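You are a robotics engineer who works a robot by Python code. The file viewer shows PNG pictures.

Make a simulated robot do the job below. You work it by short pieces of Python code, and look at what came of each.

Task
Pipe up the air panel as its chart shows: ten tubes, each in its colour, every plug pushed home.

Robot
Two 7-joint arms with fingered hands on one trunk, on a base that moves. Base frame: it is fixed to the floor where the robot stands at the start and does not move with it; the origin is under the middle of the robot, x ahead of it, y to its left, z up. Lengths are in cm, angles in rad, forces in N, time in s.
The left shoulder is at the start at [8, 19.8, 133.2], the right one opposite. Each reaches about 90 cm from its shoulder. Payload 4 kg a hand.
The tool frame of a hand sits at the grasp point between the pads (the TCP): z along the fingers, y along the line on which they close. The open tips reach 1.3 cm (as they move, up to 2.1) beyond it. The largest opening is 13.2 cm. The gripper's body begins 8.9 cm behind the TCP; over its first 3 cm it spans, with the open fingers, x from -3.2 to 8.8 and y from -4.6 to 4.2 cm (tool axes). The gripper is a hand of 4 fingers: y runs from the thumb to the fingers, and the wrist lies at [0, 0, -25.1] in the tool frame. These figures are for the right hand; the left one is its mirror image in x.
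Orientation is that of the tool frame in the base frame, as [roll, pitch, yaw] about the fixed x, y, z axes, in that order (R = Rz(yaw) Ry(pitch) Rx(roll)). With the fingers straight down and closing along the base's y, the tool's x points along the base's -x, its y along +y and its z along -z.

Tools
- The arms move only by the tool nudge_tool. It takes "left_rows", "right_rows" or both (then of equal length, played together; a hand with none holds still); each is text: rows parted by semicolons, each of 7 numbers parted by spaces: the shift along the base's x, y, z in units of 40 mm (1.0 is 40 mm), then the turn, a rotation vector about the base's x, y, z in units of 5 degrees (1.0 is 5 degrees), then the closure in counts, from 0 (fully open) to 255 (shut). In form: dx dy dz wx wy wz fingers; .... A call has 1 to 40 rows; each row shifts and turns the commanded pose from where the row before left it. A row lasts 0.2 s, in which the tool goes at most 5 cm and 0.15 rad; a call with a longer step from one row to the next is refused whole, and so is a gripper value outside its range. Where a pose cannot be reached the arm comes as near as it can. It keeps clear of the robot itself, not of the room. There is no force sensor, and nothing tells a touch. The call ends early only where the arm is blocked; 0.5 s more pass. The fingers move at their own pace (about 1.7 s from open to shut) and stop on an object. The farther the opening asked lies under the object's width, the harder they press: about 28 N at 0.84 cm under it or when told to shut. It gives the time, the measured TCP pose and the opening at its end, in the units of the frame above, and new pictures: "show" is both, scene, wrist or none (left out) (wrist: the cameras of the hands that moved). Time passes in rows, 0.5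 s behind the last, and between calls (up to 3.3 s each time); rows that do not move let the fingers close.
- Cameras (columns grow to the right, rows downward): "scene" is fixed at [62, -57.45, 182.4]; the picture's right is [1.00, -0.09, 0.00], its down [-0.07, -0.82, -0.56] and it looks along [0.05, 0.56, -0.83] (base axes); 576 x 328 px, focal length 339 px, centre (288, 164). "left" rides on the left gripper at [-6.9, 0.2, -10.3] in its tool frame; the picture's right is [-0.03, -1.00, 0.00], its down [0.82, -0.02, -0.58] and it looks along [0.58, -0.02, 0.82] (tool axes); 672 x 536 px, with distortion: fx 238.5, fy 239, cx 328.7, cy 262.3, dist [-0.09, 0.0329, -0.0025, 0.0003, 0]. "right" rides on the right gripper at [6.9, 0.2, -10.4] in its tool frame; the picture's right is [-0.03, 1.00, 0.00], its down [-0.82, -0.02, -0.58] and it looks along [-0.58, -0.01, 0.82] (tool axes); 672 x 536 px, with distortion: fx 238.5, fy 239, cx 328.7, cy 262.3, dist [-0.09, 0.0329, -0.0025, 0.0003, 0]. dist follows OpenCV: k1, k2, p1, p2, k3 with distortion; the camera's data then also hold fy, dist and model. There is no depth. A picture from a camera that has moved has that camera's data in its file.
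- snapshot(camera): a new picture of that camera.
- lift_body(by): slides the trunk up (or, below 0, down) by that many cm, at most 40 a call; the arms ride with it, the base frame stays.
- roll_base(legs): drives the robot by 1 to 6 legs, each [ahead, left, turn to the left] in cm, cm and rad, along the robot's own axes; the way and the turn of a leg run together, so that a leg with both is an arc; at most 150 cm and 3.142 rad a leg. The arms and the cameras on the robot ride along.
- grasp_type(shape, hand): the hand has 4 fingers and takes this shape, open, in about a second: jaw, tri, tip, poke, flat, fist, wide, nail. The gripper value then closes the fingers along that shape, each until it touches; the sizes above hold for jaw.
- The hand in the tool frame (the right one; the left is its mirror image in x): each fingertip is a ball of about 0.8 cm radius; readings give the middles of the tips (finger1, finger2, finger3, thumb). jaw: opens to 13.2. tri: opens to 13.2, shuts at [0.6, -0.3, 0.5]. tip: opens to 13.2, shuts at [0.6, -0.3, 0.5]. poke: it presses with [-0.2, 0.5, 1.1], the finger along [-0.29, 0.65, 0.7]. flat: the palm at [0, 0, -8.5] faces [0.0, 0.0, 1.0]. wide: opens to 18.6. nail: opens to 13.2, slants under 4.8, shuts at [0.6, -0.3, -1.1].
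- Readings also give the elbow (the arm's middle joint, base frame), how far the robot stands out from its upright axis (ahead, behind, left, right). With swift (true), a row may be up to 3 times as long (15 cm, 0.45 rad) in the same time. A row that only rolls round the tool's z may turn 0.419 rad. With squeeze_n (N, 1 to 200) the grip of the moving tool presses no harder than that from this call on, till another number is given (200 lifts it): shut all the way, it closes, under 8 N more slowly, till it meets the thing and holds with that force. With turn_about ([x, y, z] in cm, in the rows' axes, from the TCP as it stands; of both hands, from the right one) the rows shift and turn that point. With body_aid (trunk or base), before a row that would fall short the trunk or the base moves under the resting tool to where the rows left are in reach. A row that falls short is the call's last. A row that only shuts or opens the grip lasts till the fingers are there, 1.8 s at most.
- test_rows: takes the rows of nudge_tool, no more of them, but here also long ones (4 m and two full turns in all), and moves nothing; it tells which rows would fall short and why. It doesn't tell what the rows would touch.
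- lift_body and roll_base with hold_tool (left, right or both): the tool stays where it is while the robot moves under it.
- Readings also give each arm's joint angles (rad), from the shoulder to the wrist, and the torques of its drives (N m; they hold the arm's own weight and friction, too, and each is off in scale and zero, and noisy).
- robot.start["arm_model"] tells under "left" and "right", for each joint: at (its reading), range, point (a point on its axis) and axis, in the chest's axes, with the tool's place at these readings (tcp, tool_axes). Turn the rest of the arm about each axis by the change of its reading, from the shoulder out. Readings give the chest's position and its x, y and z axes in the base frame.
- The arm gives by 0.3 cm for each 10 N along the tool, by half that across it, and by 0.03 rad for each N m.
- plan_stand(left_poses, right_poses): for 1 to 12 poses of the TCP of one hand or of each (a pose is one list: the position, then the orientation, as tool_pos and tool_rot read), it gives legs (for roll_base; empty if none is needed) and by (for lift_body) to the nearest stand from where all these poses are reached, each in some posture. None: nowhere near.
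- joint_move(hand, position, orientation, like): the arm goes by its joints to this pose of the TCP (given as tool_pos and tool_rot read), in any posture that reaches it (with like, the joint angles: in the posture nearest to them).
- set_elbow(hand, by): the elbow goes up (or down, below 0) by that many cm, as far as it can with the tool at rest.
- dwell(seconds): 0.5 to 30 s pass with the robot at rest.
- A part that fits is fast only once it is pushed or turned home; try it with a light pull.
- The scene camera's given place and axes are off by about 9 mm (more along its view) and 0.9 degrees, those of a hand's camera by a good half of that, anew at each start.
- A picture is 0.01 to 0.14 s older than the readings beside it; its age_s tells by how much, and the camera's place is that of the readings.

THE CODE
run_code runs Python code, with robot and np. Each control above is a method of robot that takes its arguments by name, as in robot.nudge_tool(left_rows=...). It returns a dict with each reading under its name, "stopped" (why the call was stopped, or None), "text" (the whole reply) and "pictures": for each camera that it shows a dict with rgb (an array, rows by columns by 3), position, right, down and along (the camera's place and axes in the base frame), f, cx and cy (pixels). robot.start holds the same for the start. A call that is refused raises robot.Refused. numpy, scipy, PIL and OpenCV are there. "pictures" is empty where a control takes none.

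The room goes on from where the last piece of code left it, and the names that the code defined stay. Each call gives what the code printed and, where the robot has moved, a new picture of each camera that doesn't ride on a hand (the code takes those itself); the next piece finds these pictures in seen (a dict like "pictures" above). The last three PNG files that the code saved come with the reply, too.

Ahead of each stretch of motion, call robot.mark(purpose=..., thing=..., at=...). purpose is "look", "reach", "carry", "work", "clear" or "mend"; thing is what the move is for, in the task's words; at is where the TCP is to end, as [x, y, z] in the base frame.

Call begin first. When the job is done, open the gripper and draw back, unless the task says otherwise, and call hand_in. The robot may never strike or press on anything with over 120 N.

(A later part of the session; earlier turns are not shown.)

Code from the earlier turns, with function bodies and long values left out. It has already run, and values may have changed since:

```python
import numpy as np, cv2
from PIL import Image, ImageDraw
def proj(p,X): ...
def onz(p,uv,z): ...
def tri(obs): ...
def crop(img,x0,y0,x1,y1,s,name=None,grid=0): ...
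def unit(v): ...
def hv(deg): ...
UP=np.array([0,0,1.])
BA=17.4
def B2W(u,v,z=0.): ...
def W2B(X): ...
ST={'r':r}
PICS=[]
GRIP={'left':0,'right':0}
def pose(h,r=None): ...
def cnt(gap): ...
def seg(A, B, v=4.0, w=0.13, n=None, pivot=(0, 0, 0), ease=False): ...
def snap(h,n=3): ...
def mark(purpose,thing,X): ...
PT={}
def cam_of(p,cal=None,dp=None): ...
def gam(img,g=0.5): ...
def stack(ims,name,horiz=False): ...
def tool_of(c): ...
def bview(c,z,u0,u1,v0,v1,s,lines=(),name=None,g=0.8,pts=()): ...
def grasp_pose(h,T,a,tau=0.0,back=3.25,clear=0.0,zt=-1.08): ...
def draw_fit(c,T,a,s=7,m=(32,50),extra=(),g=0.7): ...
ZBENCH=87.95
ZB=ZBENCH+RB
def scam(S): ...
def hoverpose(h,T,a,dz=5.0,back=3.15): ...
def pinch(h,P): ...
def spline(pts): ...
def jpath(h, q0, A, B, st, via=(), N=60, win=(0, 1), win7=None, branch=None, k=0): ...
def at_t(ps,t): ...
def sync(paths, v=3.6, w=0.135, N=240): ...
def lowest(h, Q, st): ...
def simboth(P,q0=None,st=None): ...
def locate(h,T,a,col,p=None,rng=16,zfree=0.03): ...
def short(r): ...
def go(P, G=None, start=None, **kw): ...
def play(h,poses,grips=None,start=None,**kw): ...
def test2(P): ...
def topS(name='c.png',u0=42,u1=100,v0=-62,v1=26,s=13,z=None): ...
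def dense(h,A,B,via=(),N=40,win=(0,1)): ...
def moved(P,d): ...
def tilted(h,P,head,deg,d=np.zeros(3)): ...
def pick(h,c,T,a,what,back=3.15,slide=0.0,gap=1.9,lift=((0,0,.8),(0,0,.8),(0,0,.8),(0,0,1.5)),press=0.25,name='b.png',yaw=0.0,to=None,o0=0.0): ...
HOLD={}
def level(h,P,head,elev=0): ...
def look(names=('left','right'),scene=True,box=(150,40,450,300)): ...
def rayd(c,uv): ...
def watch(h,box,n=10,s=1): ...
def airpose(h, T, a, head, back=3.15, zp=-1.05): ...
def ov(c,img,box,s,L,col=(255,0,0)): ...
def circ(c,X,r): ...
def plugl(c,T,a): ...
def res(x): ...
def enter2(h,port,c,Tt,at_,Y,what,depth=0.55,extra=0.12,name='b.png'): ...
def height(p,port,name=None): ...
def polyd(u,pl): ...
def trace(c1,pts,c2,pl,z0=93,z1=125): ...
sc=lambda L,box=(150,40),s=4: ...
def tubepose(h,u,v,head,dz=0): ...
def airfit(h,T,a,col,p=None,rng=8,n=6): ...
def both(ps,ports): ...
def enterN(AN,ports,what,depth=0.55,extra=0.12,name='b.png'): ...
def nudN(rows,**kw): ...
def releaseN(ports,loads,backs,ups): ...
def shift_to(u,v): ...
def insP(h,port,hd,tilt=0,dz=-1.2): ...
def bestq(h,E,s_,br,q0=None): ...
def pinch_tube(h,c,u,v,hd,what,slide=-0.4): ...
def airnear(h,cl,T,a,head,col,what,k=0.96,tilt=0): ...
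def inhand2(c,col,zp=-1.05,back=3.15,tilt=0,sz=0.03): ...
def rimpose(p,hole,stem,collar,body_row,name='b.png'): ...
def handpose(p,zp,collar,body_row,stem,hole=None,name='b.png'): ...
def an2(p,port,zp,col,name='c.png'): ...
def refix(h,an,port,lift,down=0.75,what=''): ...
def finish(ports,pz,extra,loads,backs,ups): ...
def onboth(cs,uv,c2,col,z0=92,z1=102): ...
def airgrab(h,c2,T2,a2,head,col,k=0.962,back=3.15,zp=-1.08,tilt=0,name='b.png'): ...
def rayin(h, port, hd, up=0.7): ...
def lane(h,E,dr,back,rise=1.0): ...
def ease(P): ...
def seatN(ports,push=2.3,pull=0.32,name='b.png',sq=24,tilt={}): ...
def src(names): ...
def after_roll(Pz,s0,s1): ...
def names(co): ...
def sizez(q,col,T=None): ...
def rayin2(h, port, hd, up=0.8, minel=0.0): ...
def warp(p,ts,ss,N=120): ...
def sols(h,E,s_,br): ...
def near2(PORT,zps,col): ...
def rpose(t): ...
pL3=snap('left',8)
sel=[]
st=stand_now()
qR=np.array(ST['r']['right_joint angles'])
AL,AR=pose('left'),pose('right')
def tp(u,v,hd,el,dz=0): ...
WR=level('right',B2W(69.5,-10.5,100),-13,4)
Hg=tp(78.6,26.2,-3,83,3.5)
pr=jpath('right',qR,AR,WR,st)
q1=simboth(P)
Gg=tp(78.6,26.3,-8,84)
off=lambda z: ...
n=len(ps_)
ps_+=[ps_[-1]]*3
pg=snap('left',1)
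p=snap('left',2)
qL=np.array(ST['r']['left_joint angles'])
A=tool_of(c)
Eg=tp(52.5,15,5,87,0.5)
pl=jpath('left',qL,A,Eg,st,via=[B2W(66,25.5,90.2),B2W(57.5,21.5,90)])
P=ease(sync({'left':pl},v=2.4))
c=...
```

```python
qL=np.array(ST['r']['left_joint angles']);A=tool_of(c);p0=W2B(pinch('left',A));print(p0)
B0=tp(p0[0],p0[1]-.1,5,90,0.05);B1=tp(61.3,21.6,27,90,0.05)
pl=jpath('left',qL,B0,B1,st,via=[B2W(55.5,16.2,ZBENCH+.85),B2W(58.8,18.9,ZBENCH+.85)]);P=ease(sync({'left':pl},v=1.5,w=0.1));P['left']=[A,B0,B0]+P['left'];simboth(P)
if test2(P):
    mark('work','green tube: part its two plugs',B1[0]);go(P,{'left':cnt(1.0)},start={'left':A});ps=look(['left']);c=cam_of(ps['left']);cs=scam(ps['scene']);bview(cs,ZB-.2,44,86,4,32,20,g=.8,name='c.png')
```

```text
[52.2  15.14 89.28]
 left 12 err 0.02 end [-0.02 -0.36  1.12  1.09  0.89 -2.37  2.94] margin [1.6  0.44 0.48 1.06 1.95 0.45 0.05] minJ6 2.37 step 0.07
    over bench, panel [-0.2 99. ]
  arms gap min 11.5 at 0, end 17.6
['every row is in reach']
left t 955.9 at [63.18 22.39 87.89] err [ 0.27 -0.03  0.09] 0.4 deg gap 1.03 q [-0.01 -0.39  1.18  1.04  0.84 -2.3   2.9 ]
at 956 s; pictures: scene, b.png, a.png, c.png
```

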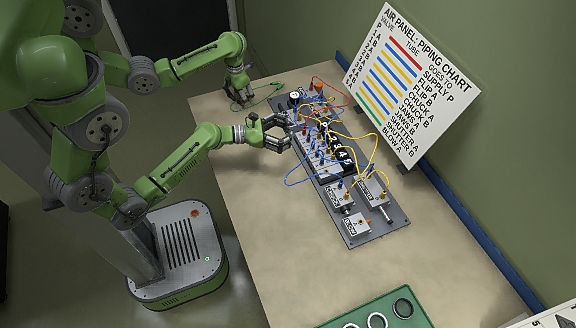

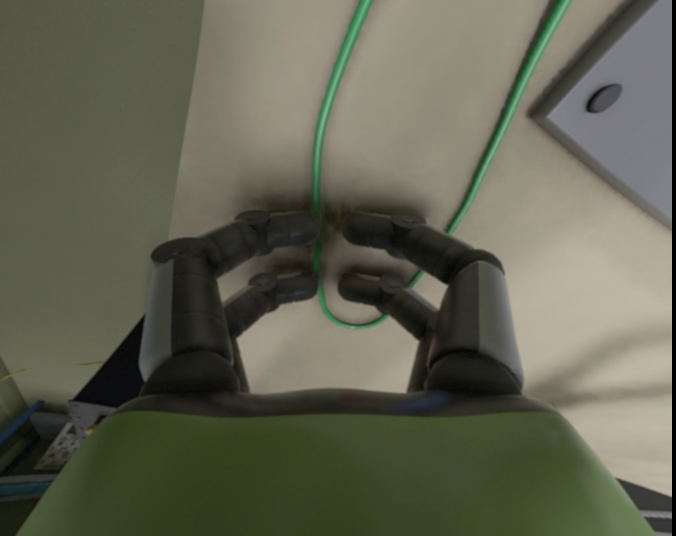

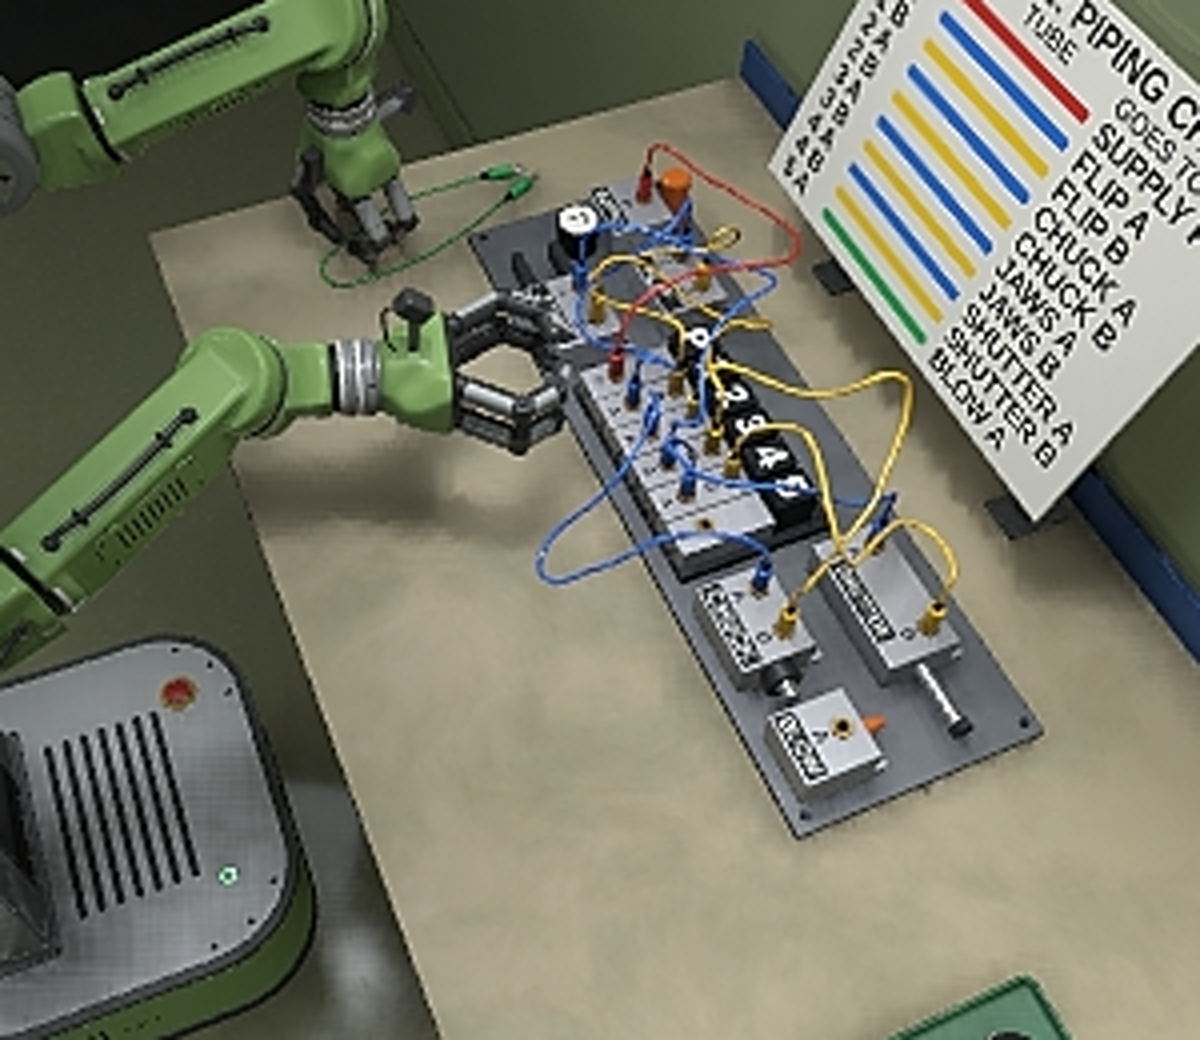

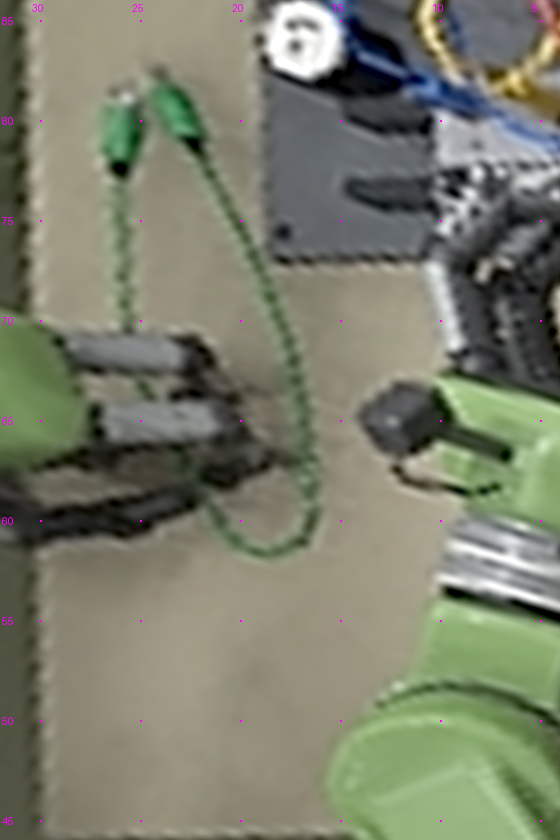

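```python
A=tool_of(c);p0=W2B(pinch('left',A));lft=hv(BA+27+90)
Gq=moved(A,lft*.35-UP*.25);mark('mend','green tube for 5A to BLOW A',A[0]+B2W(-8,0))
ps_=[moved(A,UP*.25),moved(A,lft*.35+UP*.2),Gq,Gq];n=len(ps_);ps_+=[Gq]*3
Eg=tp(p0[0]-8.5,p0[1]+.3,20,90,0.45);rest=[moved(Gq,UP*.7+B2W(-.2,0)),moved(Gq,UP*1.2+B2W(-1.2,0))];rest+=seg(rest[-1],Eg,v=1.6)
simboth({'left':ps_+rest})
play('left',ps_+rest,[GRIP['left']]*n+[255]*(3+len(rest)),start=A,squeeze_n=5)
ps=look(['left']);c=cam_of(ps['left']);cs=scam(ps['scene']);bview(cs,ZB-.2,44,86,4,32,20,g=.8,name='c.png')
```

```text
left 14 err 0.01 end [-0.02 -0.74  1.26  1.33  0.87 -2.34  2.81] margin [1.84 0.41 0.4  0.99 1.99 0.52 0.08] minJ6 2.29 step 0.06
    over bench, panel [-0.4 99. ]
  arms gap min 17.7 at 0, end 18.2
left t 959.9 at [54.62 22.39 88.32] err [-0.14 -0.06  0.12] 0.5 deg gap 0.0 q [-0.03 -0.77  1.3   1.31  0.86 -2.34  2.81]
at 960 s; pictures: scene, b.png, a.png, c.png
```

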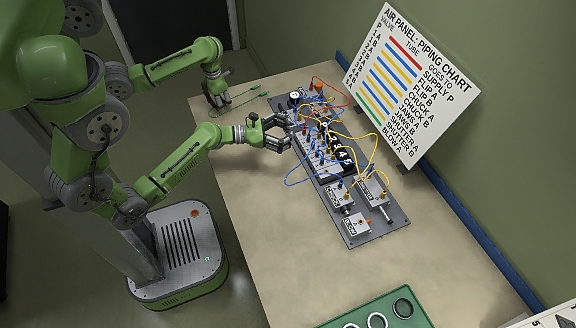

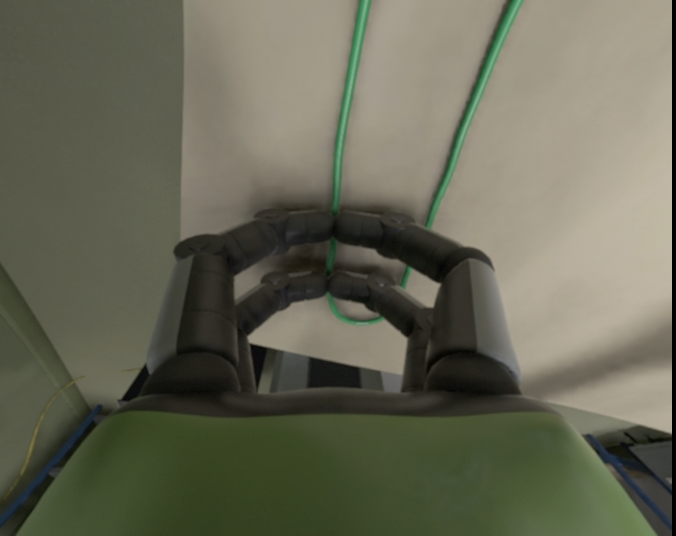

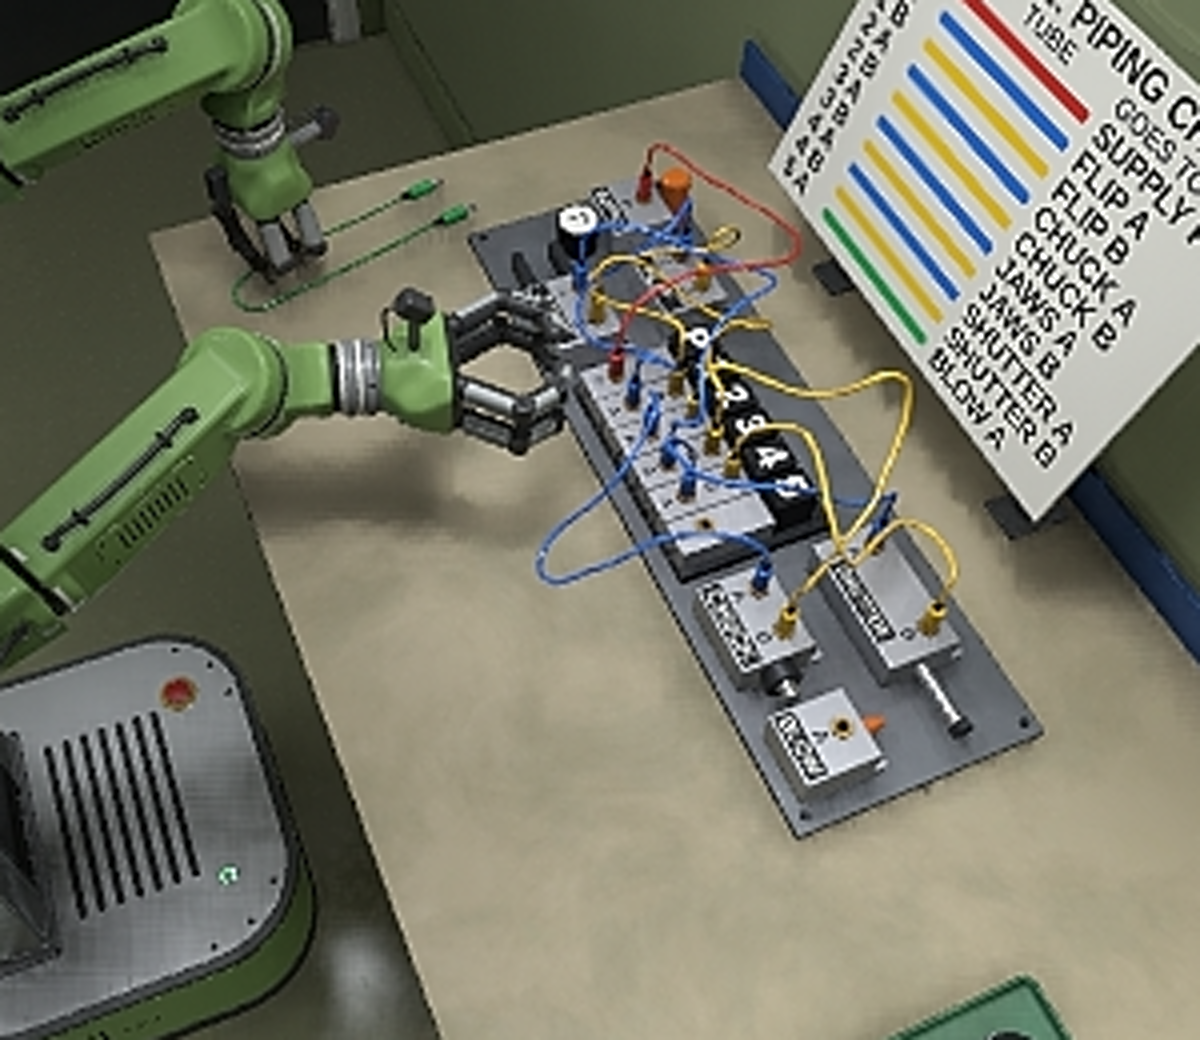

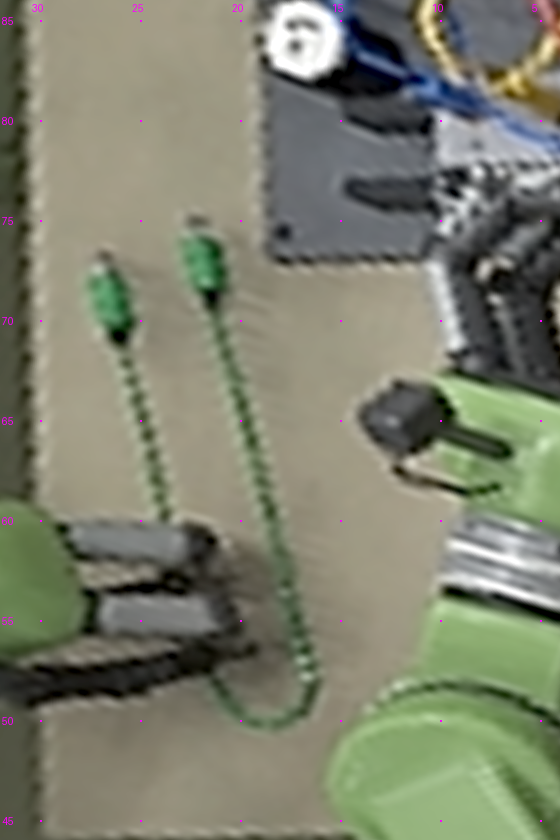

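```python
qL=np.array(ST['r']['left_joint angles']);A=tool_of(c);Tb,ab=B2W(72.9,26.5,ZB),hv(BA+13)
H=hoverpose('left',Tb,ab,dz=4.0);G=grasp_pose('left',Tb,ab,back=3.15);A1=moved(A,UP*2.2)
pl=jpath('left',qL,A1,H,st,via=[(pinch('left',A1)+pinch('left',H))/2+UP*.6],N=120)
def rollsync(h,path,v=3.0,w=0.14,wz=0.36):
    # like sync for one hand, but rows that only roll may be longer
    return sync({h:path},v=v,w=w)
P=ease(sync({'left':pl},w=0.145));P['left']=[A,A,moved(A,UP*.9),A1]+P['left'];qe=simboth(P);simboth({'left':seg(H,G,v=1)},qe);print(len(P['left']))
if test2(P):
    mark('reach','green tube for 5A to BLOW A',G[0]);go(P,{'left':cnt(1.9)},start={'left':A})
    p=snap('left',4);c,T,a=locate('left',Tb,ab,'g',p=p,rng=16)
    stack([draw_fit(c,T,a,s=5,m=(60,53)),Image.fromarray(gam(p['rgb'],.7).astype(np.uint8))],'b.png',True)
```

```text
left 28 err 0.02 end [ 0.05  0.11  0.55  1.38  1.25 -2.81 -0.14] margin [1.82 0.37 0.29 1.18 1.61 0.04 0.15] minJ6 2.33 step 0.14
    over bench, panel [ 0.2 99. ]
  arms gap min 15.9 at 16, end 18.3
 left 4 err 0.00 end [ 0.05  0.18  0.32  1.47  1.06 -2.6  -0.33] margin [1.82 1.29 0.78 1.1  1.66 0.1  2.67] minJ6 2.60 step 0.07
    over bench, panel [-0.3 99. ]
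  arms gap min 18.2 at 3, end 18.2
28
['every row is in reach']
left t 966.6 at [68.03 25.45 91.68] err [-0.04  0.06  0.01] 0.5 deg gap 1.9 q [ 0.05 -0.04  0.88  1.14  1.07 -2.61 -0.33]
left plug tip [72.86 26.55 88.55] head 10.8 [-0.2   0.33 -0.1   0.09  0.11 -0.29]
at 967 s; pictures: scene, b.png
```

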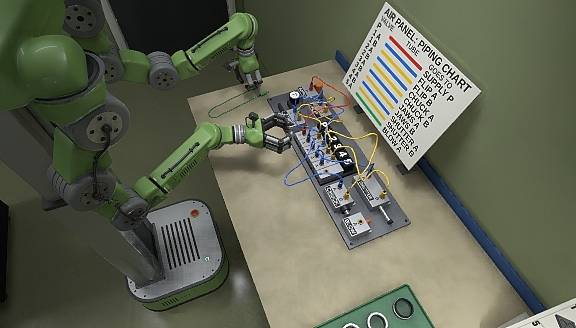

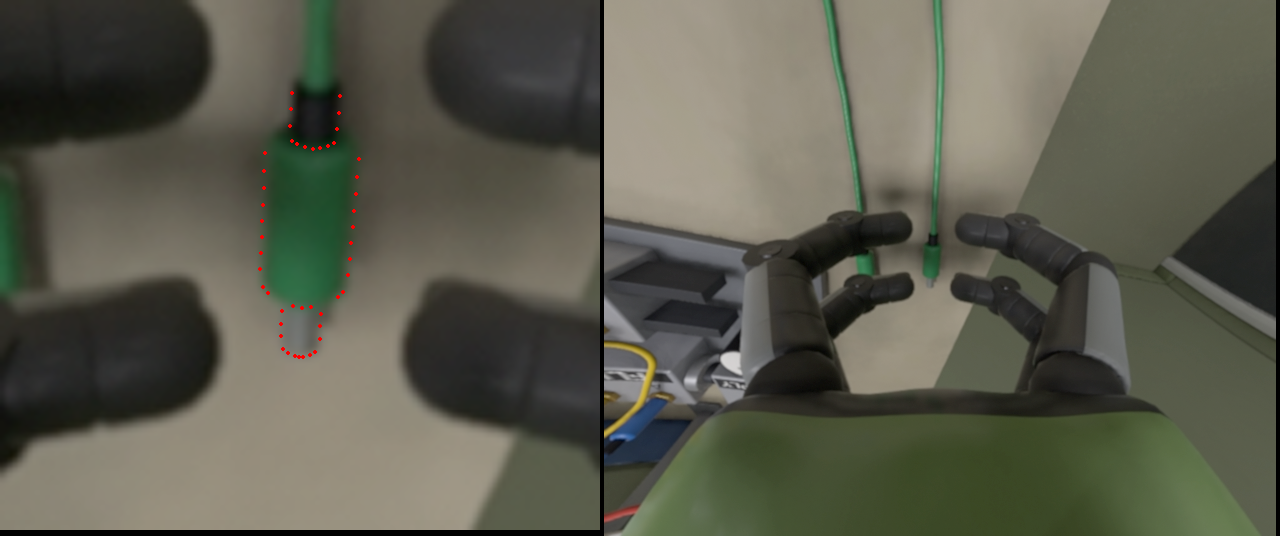

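```python
U=level('left',B2W(64.5,10,133.5),-30,31)
c,Tt,at_=pick('left',c,T,a,'green tube for 5A to BLOW A',gap=1.9,to=U[0])
```

```text
left t 969.1 at [68.22 25.34 87.65] err [ 0.22 -0.28  0.23] 0.2 deg gap 0.53 q [ 0.06 -0.01  0.72  1.19  0.94 -2.44 -0.49]
 tq [1.35, 11.94, 9.74, 5.13, 0.1, -0.1, 0.06] tips [[-1.75, 0.82, -1.07], [1.74, 1.45, -1.15], [1.85, -1.31, -1.16], [-1.95, -0.8, -1.15]]
left t 970.3 None at B [68.11 25.49 91.67] gap 0.24 tq [1.8, 13.67, 11.25, 6.14, 0.08, -0.13, 0.08]
 tips [[-1.79, 0.7, -1.03], [1.76, 1.19, -1.08], [1.79, -1.1, -1.11], [-1.96, -0.8, -1.01]]
 in hand [ 4.67 -0.   -0.67] [ 1.  -0.   0.1] [ 0.18  0.56  0.05 -0.02  0.24 -0.29]
at 971 s; pictures: scene, b.png
```

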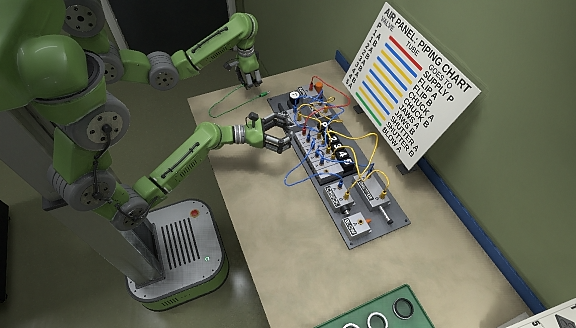

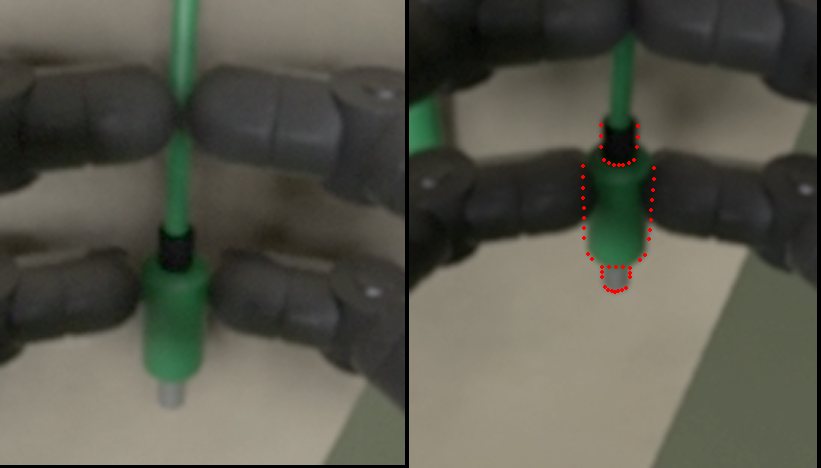

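```python
p=snap('left',10);c=cam_of(p);print(ST['r']['left_finger_gap'],*sizez(p,'g'))
sa=[x for x in PICS if x.get('hand')=='left' and abs(x['t']-748.6)<1][0]
stack([crop(gam(x['rgb'],.5),305,258,353,332,7) for x in (p,pL3,sa,sel[6][2])],'b.png',True)
```

```text
0.24 [ 2.02 -0.01 -0.45] [ 1.   -0.    0.06] [-0.01  0.4  -0.13 -0.    0.01  0.09]
at 971 s; pictures: b.png
```

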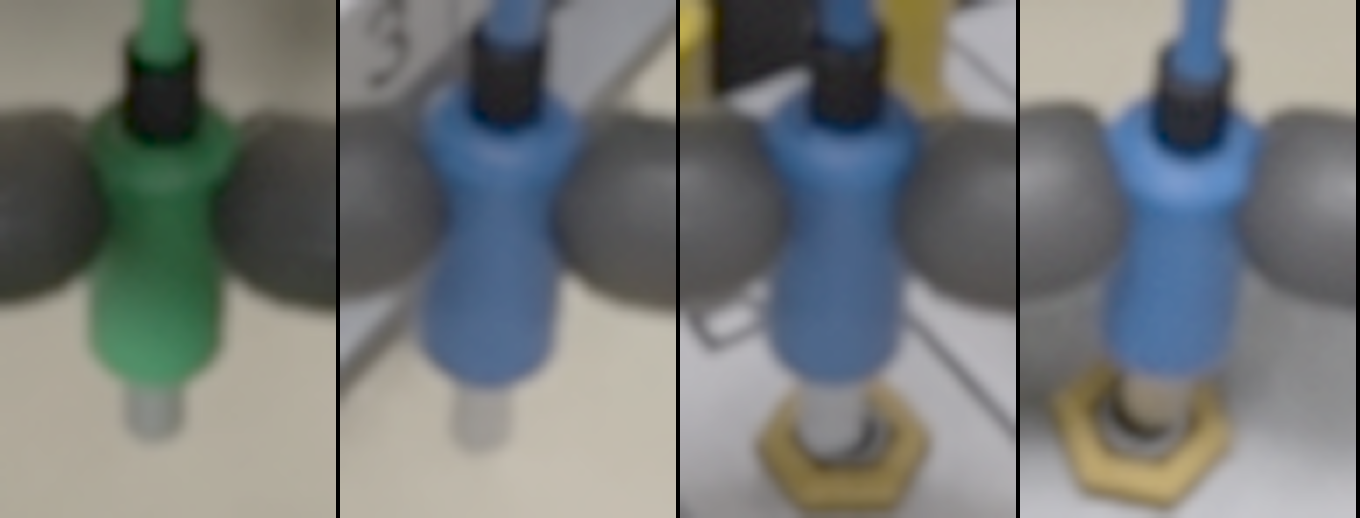

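```python
qL=np.array(ST['r']['left_joint angles']);A=tool_of(c);U=level('left',B2W(63.5,11,133.5),-30,31);U0=moved(U,-UP*12)
pl=jpath('left',qL,A,U0,st,via=[B2W(67,21,102),B2W(64.5,14.5,112)],win=(.06,1))
P=sync({'left':pl},v=3.2,w=0.14);P['left']+=seg(U0,U,v=1.0);P=ease(P);qe=simboth(P)
if test2(P):
    mark('carry','green tube for 5A to BLOW A',U[0]);go(P,start={'left':A});ps=look()
    crop(gam(snap('left',8)['rgb'],.6),305,258,353,332,7).save('c.png')
```

```text
left 33 err 0.01 end [-0.1  -0.26  1.66  1.55  1.39 -2.53  2.49] margin [1.76 0.32 0.   0.78 1.47 0.28 0.51] minJ6 1.88 step 0.12
    over bench, panel [ 5.7 99. ]
  arms gap min 15.2 at 12, end 20.6
['every row is in reach']
left t 978.2 at [ 65.1    9.83 134.26] err [ 0.05 -0.28 -0.27] 0.3 deg gap 0.23 q [-0.1  -0.25  1.68  1.53  1.39 -2.53  2.49]
at 982 s; pictures: scene, b.png, a.png, c.png
```

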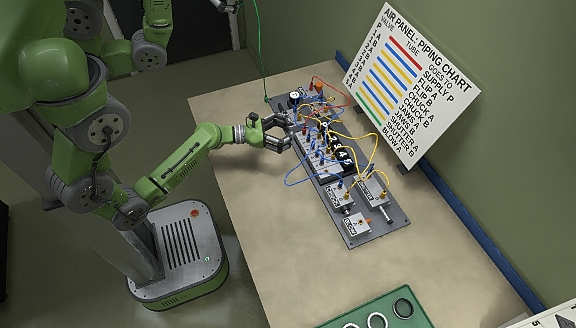

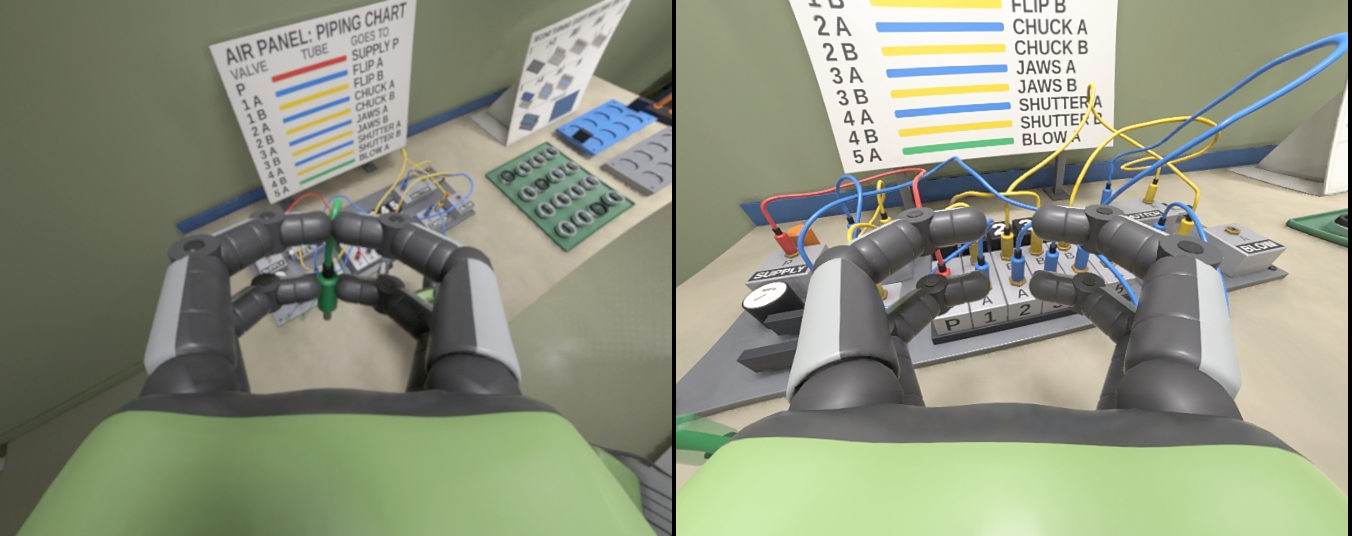

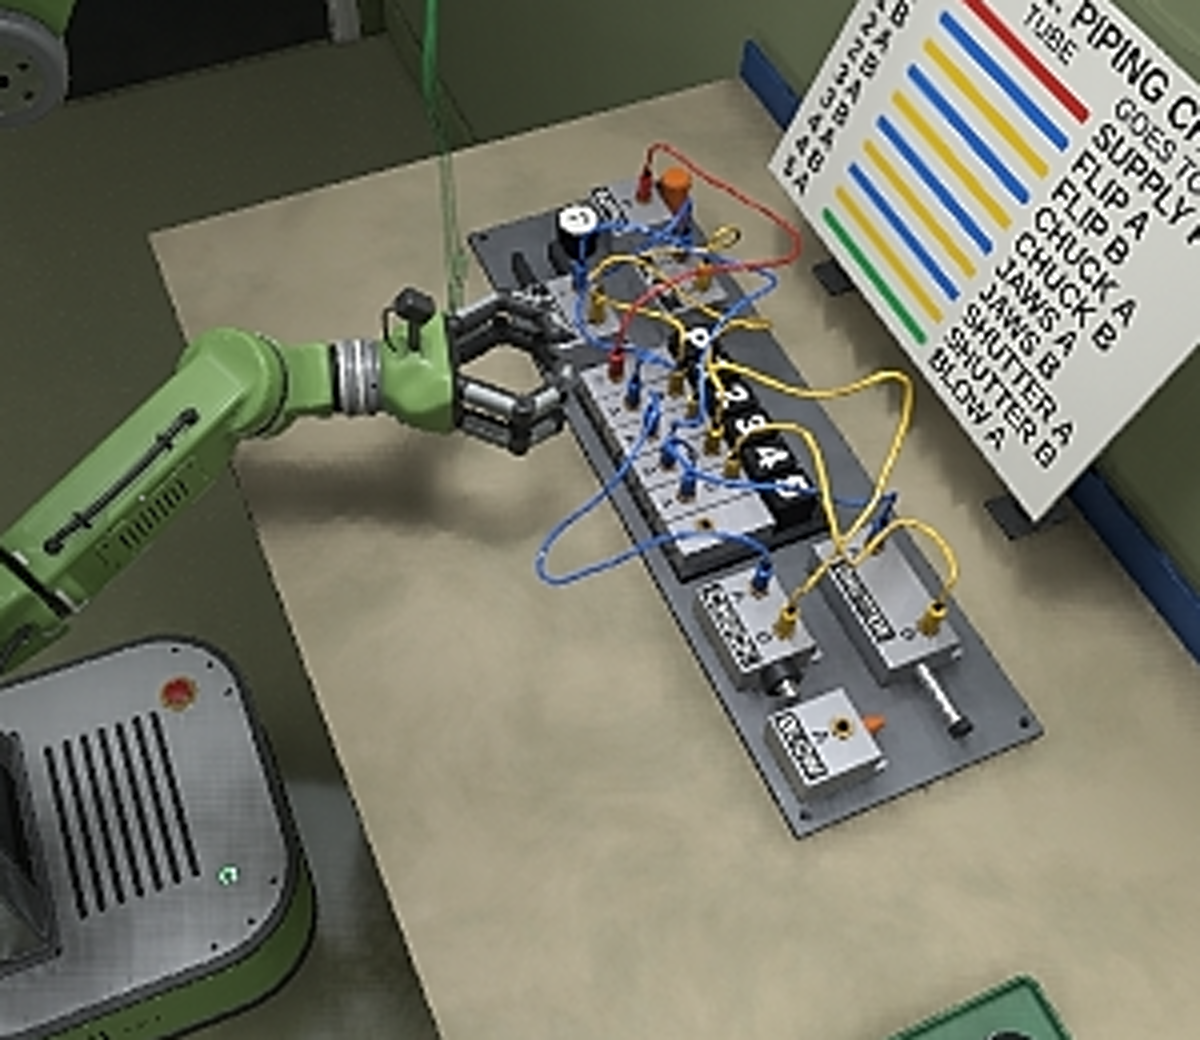

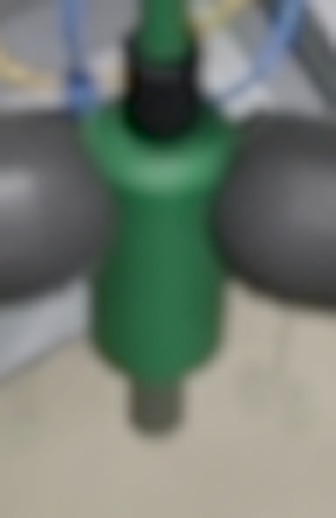

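```python
ST['r']=robot.dwell(seconds=20)
S=snap('scene',16);cs=scam(S);p=snap('right',12);cR=cam_of(p)
im=np.asarray(S['rgb'],float)[96:118,255:273];w_=np.clip(im[...,1]-im[...,0]-10,0,None);yy,xx=np.mgrid[96:118,255:273];uv=((w_*xx).sum()/w_.sum(),(w_*yy).sum()/w_.sum())
stack([crop(S['rgb'],250,92,280,122,14,grid=5),crop(gam(p['rgb'],.8),0,360,140,480,4,grid=10),crop(gam(snap('left',8)['rgb'],.6),305,258,353,332,6)],'a.png',True);print(uv,[(W2B(onz(cs,uv,z)),proj(cR,onz(cs,uv,z))) for z in (95,96.5,98,99.5)])
```

```text
(np.float64(263.8082191780822), np.float64(105.68767123287671)) [(array([68.73,  9.15, 95.  ]), array([-41.08, 443.33])), (array([68.27,  7.74, 96.5 ]), array([-47.49, 437.62])), (array([67.81,  6.34, 98.  ]), array([-55.52, 430.66])), (array([67.35,  4.94, 99.5 ]), array([-65.86, 421.99]))]
at 1010 s; pictures: scene, a.png
```

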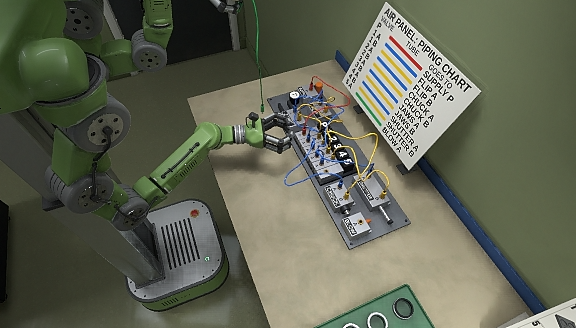

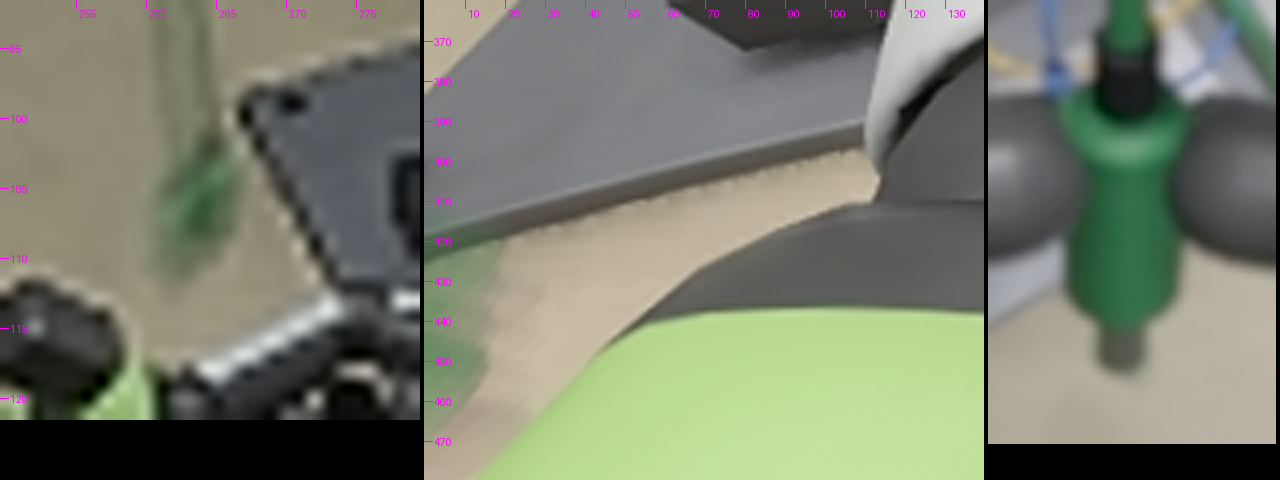

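```python
T1=onz(cs,(263.4,106),96.4)-UP*2.5;print(W2B(T1))
qR=np.array(ST['r']['right_joint angles']);Gr=airpose('right',T1,-UP,2);f_=hv(BA+2);N1=moved(Gr,-f_*5.2)
pr=jpath('right',qR,pose('right'),N1,st,via=[B2W(64.5,-3,98.3),pinch('right',N1)-f_*.3+hv(BA-90)*3.5]);P=ease(sync({'right':pr}));simboth(P)
if test2(P):
    mark('reach','second green plug, for 5A',Gr[0]);go(P,{'right':cnt(2.3)})
    ST['r']=robot.dwell(seconds=26)
    fr=watch('right',(290,180,390,300),n=6,s=2)
    cl,T2,a2,p=airfit('right',T1,-UP,'g',n=10,rng=14);o=np.array(cl['position']);M2=T2-a2*2.5;print(W2B(T2),W2B(a2))
    S=snap('scene',8);cs=scam(S)
    stack([ov(cs,gam(S['rgb'],.8),(250,94,274,118),14,plugl(cs,o+(M2-o)*k_+a2*2.5,a2)) for k_ in (.96,.985,1.01)]+[draw_fit(cl,T2,a2,s=4,m=(35,42))],'a.png',True)
```

```text
[68.11  7.75 93.9 ]
 right 7 err 0.00 end [-1.02 -0.46  0.48  1.59  1.28  1.16 -0.37] margin [0.85 0.5  0.93 0.79 1.29 1.71 2.49] minJ6 0.92 step 0.10
    over bench, panel [ 5.5 99. ]
  arms gap min 13.3 at 6, end 13.3
['every row is in reach']
right t 1013.6 at [63.92  7.71 98.8 ] err [-0.05  0.11 -0.05] 0.1 deg gap 2.23 q [-1.02 -0.46  0.49  1.58  1.28  1.16 -0.36]
[67.63  7.56 93.63] [-0.1   0.02 -0.99]
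at 1040 s; pictures: scene, b.png, a.png
```

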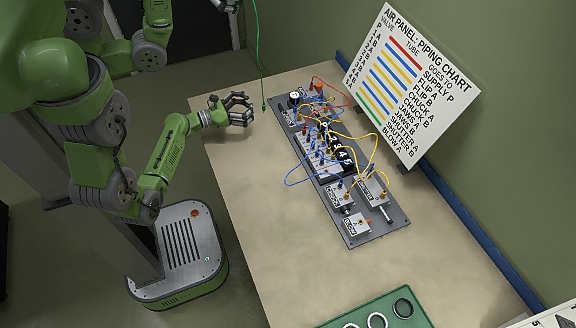

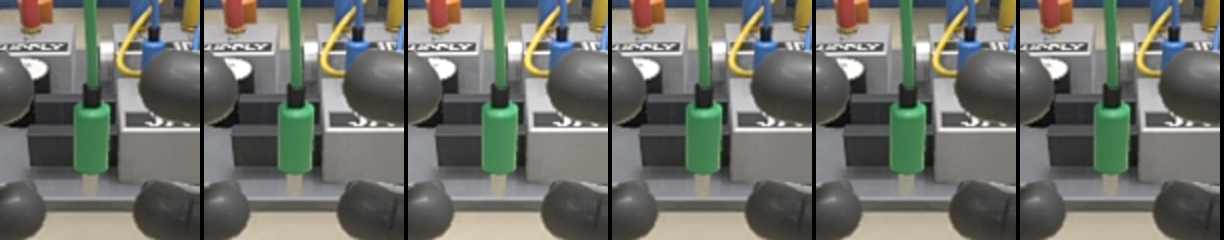

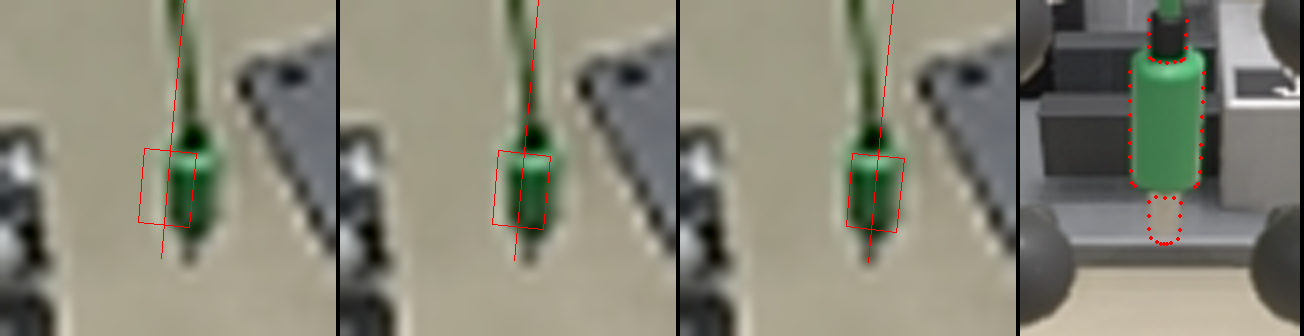

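```python
cF,TF,aF=cl,T2,a2;a2=unit(a2-UP*.8);T2=M2+a2*2.5
im=np.asarray(S['rgb'],float)[102:113,258:269];w_=np.clip(im[...,1]-im[...,0]-8,0,None);yy,xx=np.mgrid[102:113,258:269];uvS=((w_*xx).sum()/w_.sum(),(w_*yy).sum()/w_.sum());print(uvS)
c2,T2,a2=airnear('right',cl,T2,a2,2,'g','second green plug, for 5A',k=1.005)
o=np.array(c2['position']);M2=T2-a2*2.5
Mt=tri([(cF,proj(cF,TF-aF*2.5)),(c2,proj(c2,M2))]);print('parallax',W2B(Mt[0]),Mt[1],'k',np.linalg.norm(Mt[0]-o)/np.linalg.norm(M2-o))
Ms=tri([(cs,(263.15,107.3)),(c2,proj(c2,M2))]);print('scene',W2B(Ms[0]),Ms[1],'k',np.linalg.norm(Ms[0]-o)/np.linalg.norm(M2-o))
```

```text
(np.float64(263.21556886227546), np.float64(105.937125748503))
['every row is in reach']
right t 1040.6 at [67.26  7.67 98.43] err [-0.01  0.21 -0.06] 0.3 deg gap 2.23 q [-0.92 -0.4   0.49  1.53  1.37  1.04 -0.36]
axis [-0.02  0.03 -1.  ] size [67.85  7.8  93.62] first [67.88  7.52 93.57] k for first 1.009
parallax [67.78  7.61 96.2 ] [array([-1.5, -0.2]), array([1.9, 0.3])] k 0.99407009409304
scene [68.01  7.69 95.95] [array([ 0.1, -0.2]), array([0.7, 1.1])] k 1.0174652669045705
at 1041 s; pictures: scene, b.png
```

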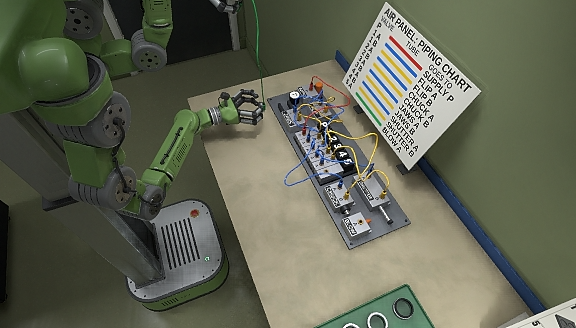

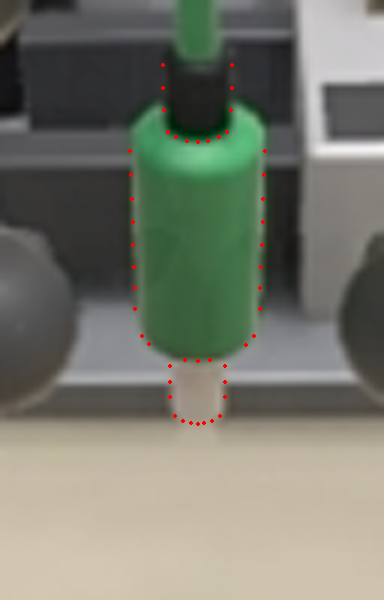

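```python
p=airgrab('right',c2,T2,a2,2,'g',k=1.003,zp=-0.8);print(*sizez(p,'g'))
```

```text
right t 1043.4 at [68.84  7.88 98.67] err [0.12 0.16 0.1 ] 0.3 deg gap 0.21 q [-0.88 -0.36  0.48  1.5   1.37  1.   -0.33]
[[1.82, 0.58, -0.98], [-1.78, 1.18, -1.13], [-1.83, -1.08, -1.07], [1.81, -0.85, -1.0]]
[-4.83  0.13 -1.02] [-1.    0.03  0.01] [ 0.08  0.57  0.18 -0.09  0.17 -0.04]
[-2.23  0.04 -0.43] [-1.    0.03 -0.05] [-0.11  0.27 -0.21 -0.01  0.06  0.03]
at 1044 s; pictures: scene, b.png
```

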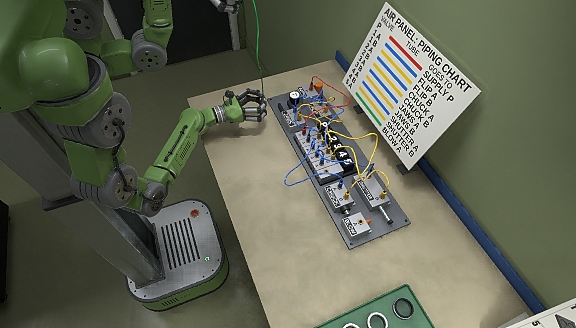

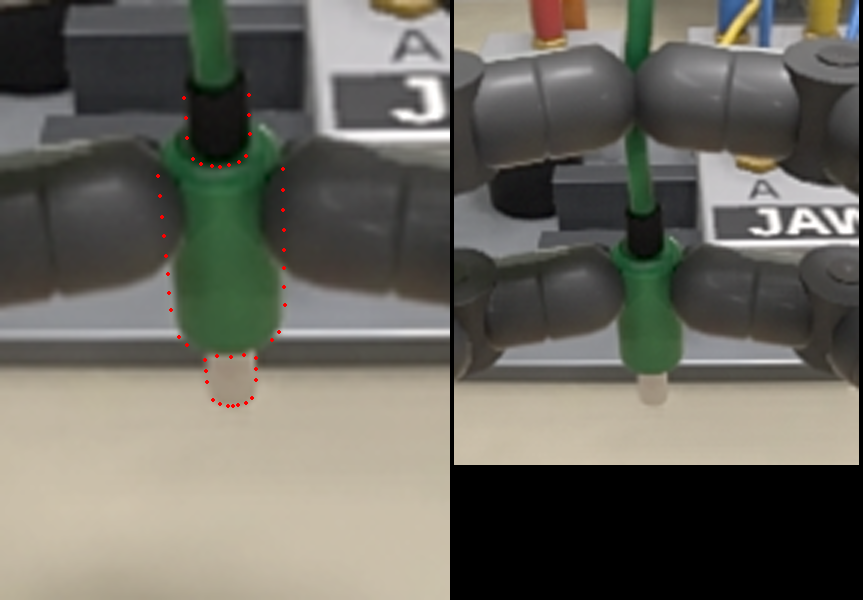

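```python
import inspect
ps_=look(('left','right'),scene=True)
print(type(ps_))
print(HOLD, GRIP)
print(pose('left'),pose('right'))
print(PT)
```

```text
<class 'dict'>
{'right': (array([-4.83,  0.13, -1.02]), array([-1.  ,  0.03,  0.01])), 'left': (array([ 4.67, -0.  , -0.67]), array([ 1. , -0. ,  0.1]))} {'left': 255, 'right': 255}
(array([ 59.17,  28.89, 134.29]), array([[-0.5 ,  0.22,  0.84],
       [ 0.12,  0.97, -0.19],
       [-0.86,  0.  , -0.51]])) (array([63.33, 28.1 , 98.67]), array([[ 0.02,  0.33,  0.94],
       [-0.01, -0.94,  0.33],
       [ 1.  , -0.01, -0.01]]))
{'A1': array([77.06, 14.09, 92.96]), 'A2': array([78.13, 10.85, 92.96]), 'A3': array([79.21,  7.62, 92.96]), 'A4': array([80.28,  4.39, 92.96]), 'A5': array([81.36,  1.15, 92.95]), 'B3': array([83.11,  8.92, 92.95]), 'B4': array([84.18,  5.68, 92.96]), 'Bb1t': array([70.5 ,  5.49, 88.54]), 'Bb2t': array([72.96,  2.35, 88.53]), 'Bc1t': array([ 79.44, -17.57,  88.51]), 'Bl1t': array([44.45, 21.47, 88.54]), 'Bl2t': array([47.51, 18.54, 88.48]), 'CA': array([84.68, -4.8 , 92.98]), 'CB': array([85.98, -8.58, 92.96]), 'FA': array([83.67, 31.19, 92.96]), 'FB': array([84.91, 27.38, 92.96]), 'JA': array([73.84, 27.91, 92.96]), 'JB': array([75.09, 24.09, 92.96]), 'P': array([75.98, 17.32, 92.96]), 'SA': array([94.62, -1.5 , 92.96]), 'SU': array([81.06, 39.07, 92.96]), 'Ya1c': array([ 72.58, -11.19,  88.54]), 'Ya1t': array([76.42, -8.47, 88.55]), 'Ya2c': array([ 73.6 , -14.06,  88.54]), 'Ya2t': array([ 78.18, -13.12,  88.52]), 'Yl1t': array([51.38, 13.55, 88.52]), 'Yl2t': array([53.99, 11.79, 88.49]), 'gauge': array([74.66, 36.96, 92.48]), 'orange': array([84.32, 40.34, 94.05]), 'plateFR': array([ 85.03, -23.4 ,  88.68]), 'screwFR': array([ 85.76, -21.97,  89.01]), 'B1': array([80.95, 15.39, 92.96]), 'B2':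 array([82.03, 12.15, 92.97]), 'BL': array([ 88.76, -16.95,  92.96]), 'SB': array([97.13, -9.07, 92.96]), 'Ya2mt': array([ 75.66, -13.64,  88.55])}
at 1049 s; pictures: b.png, a.png
```

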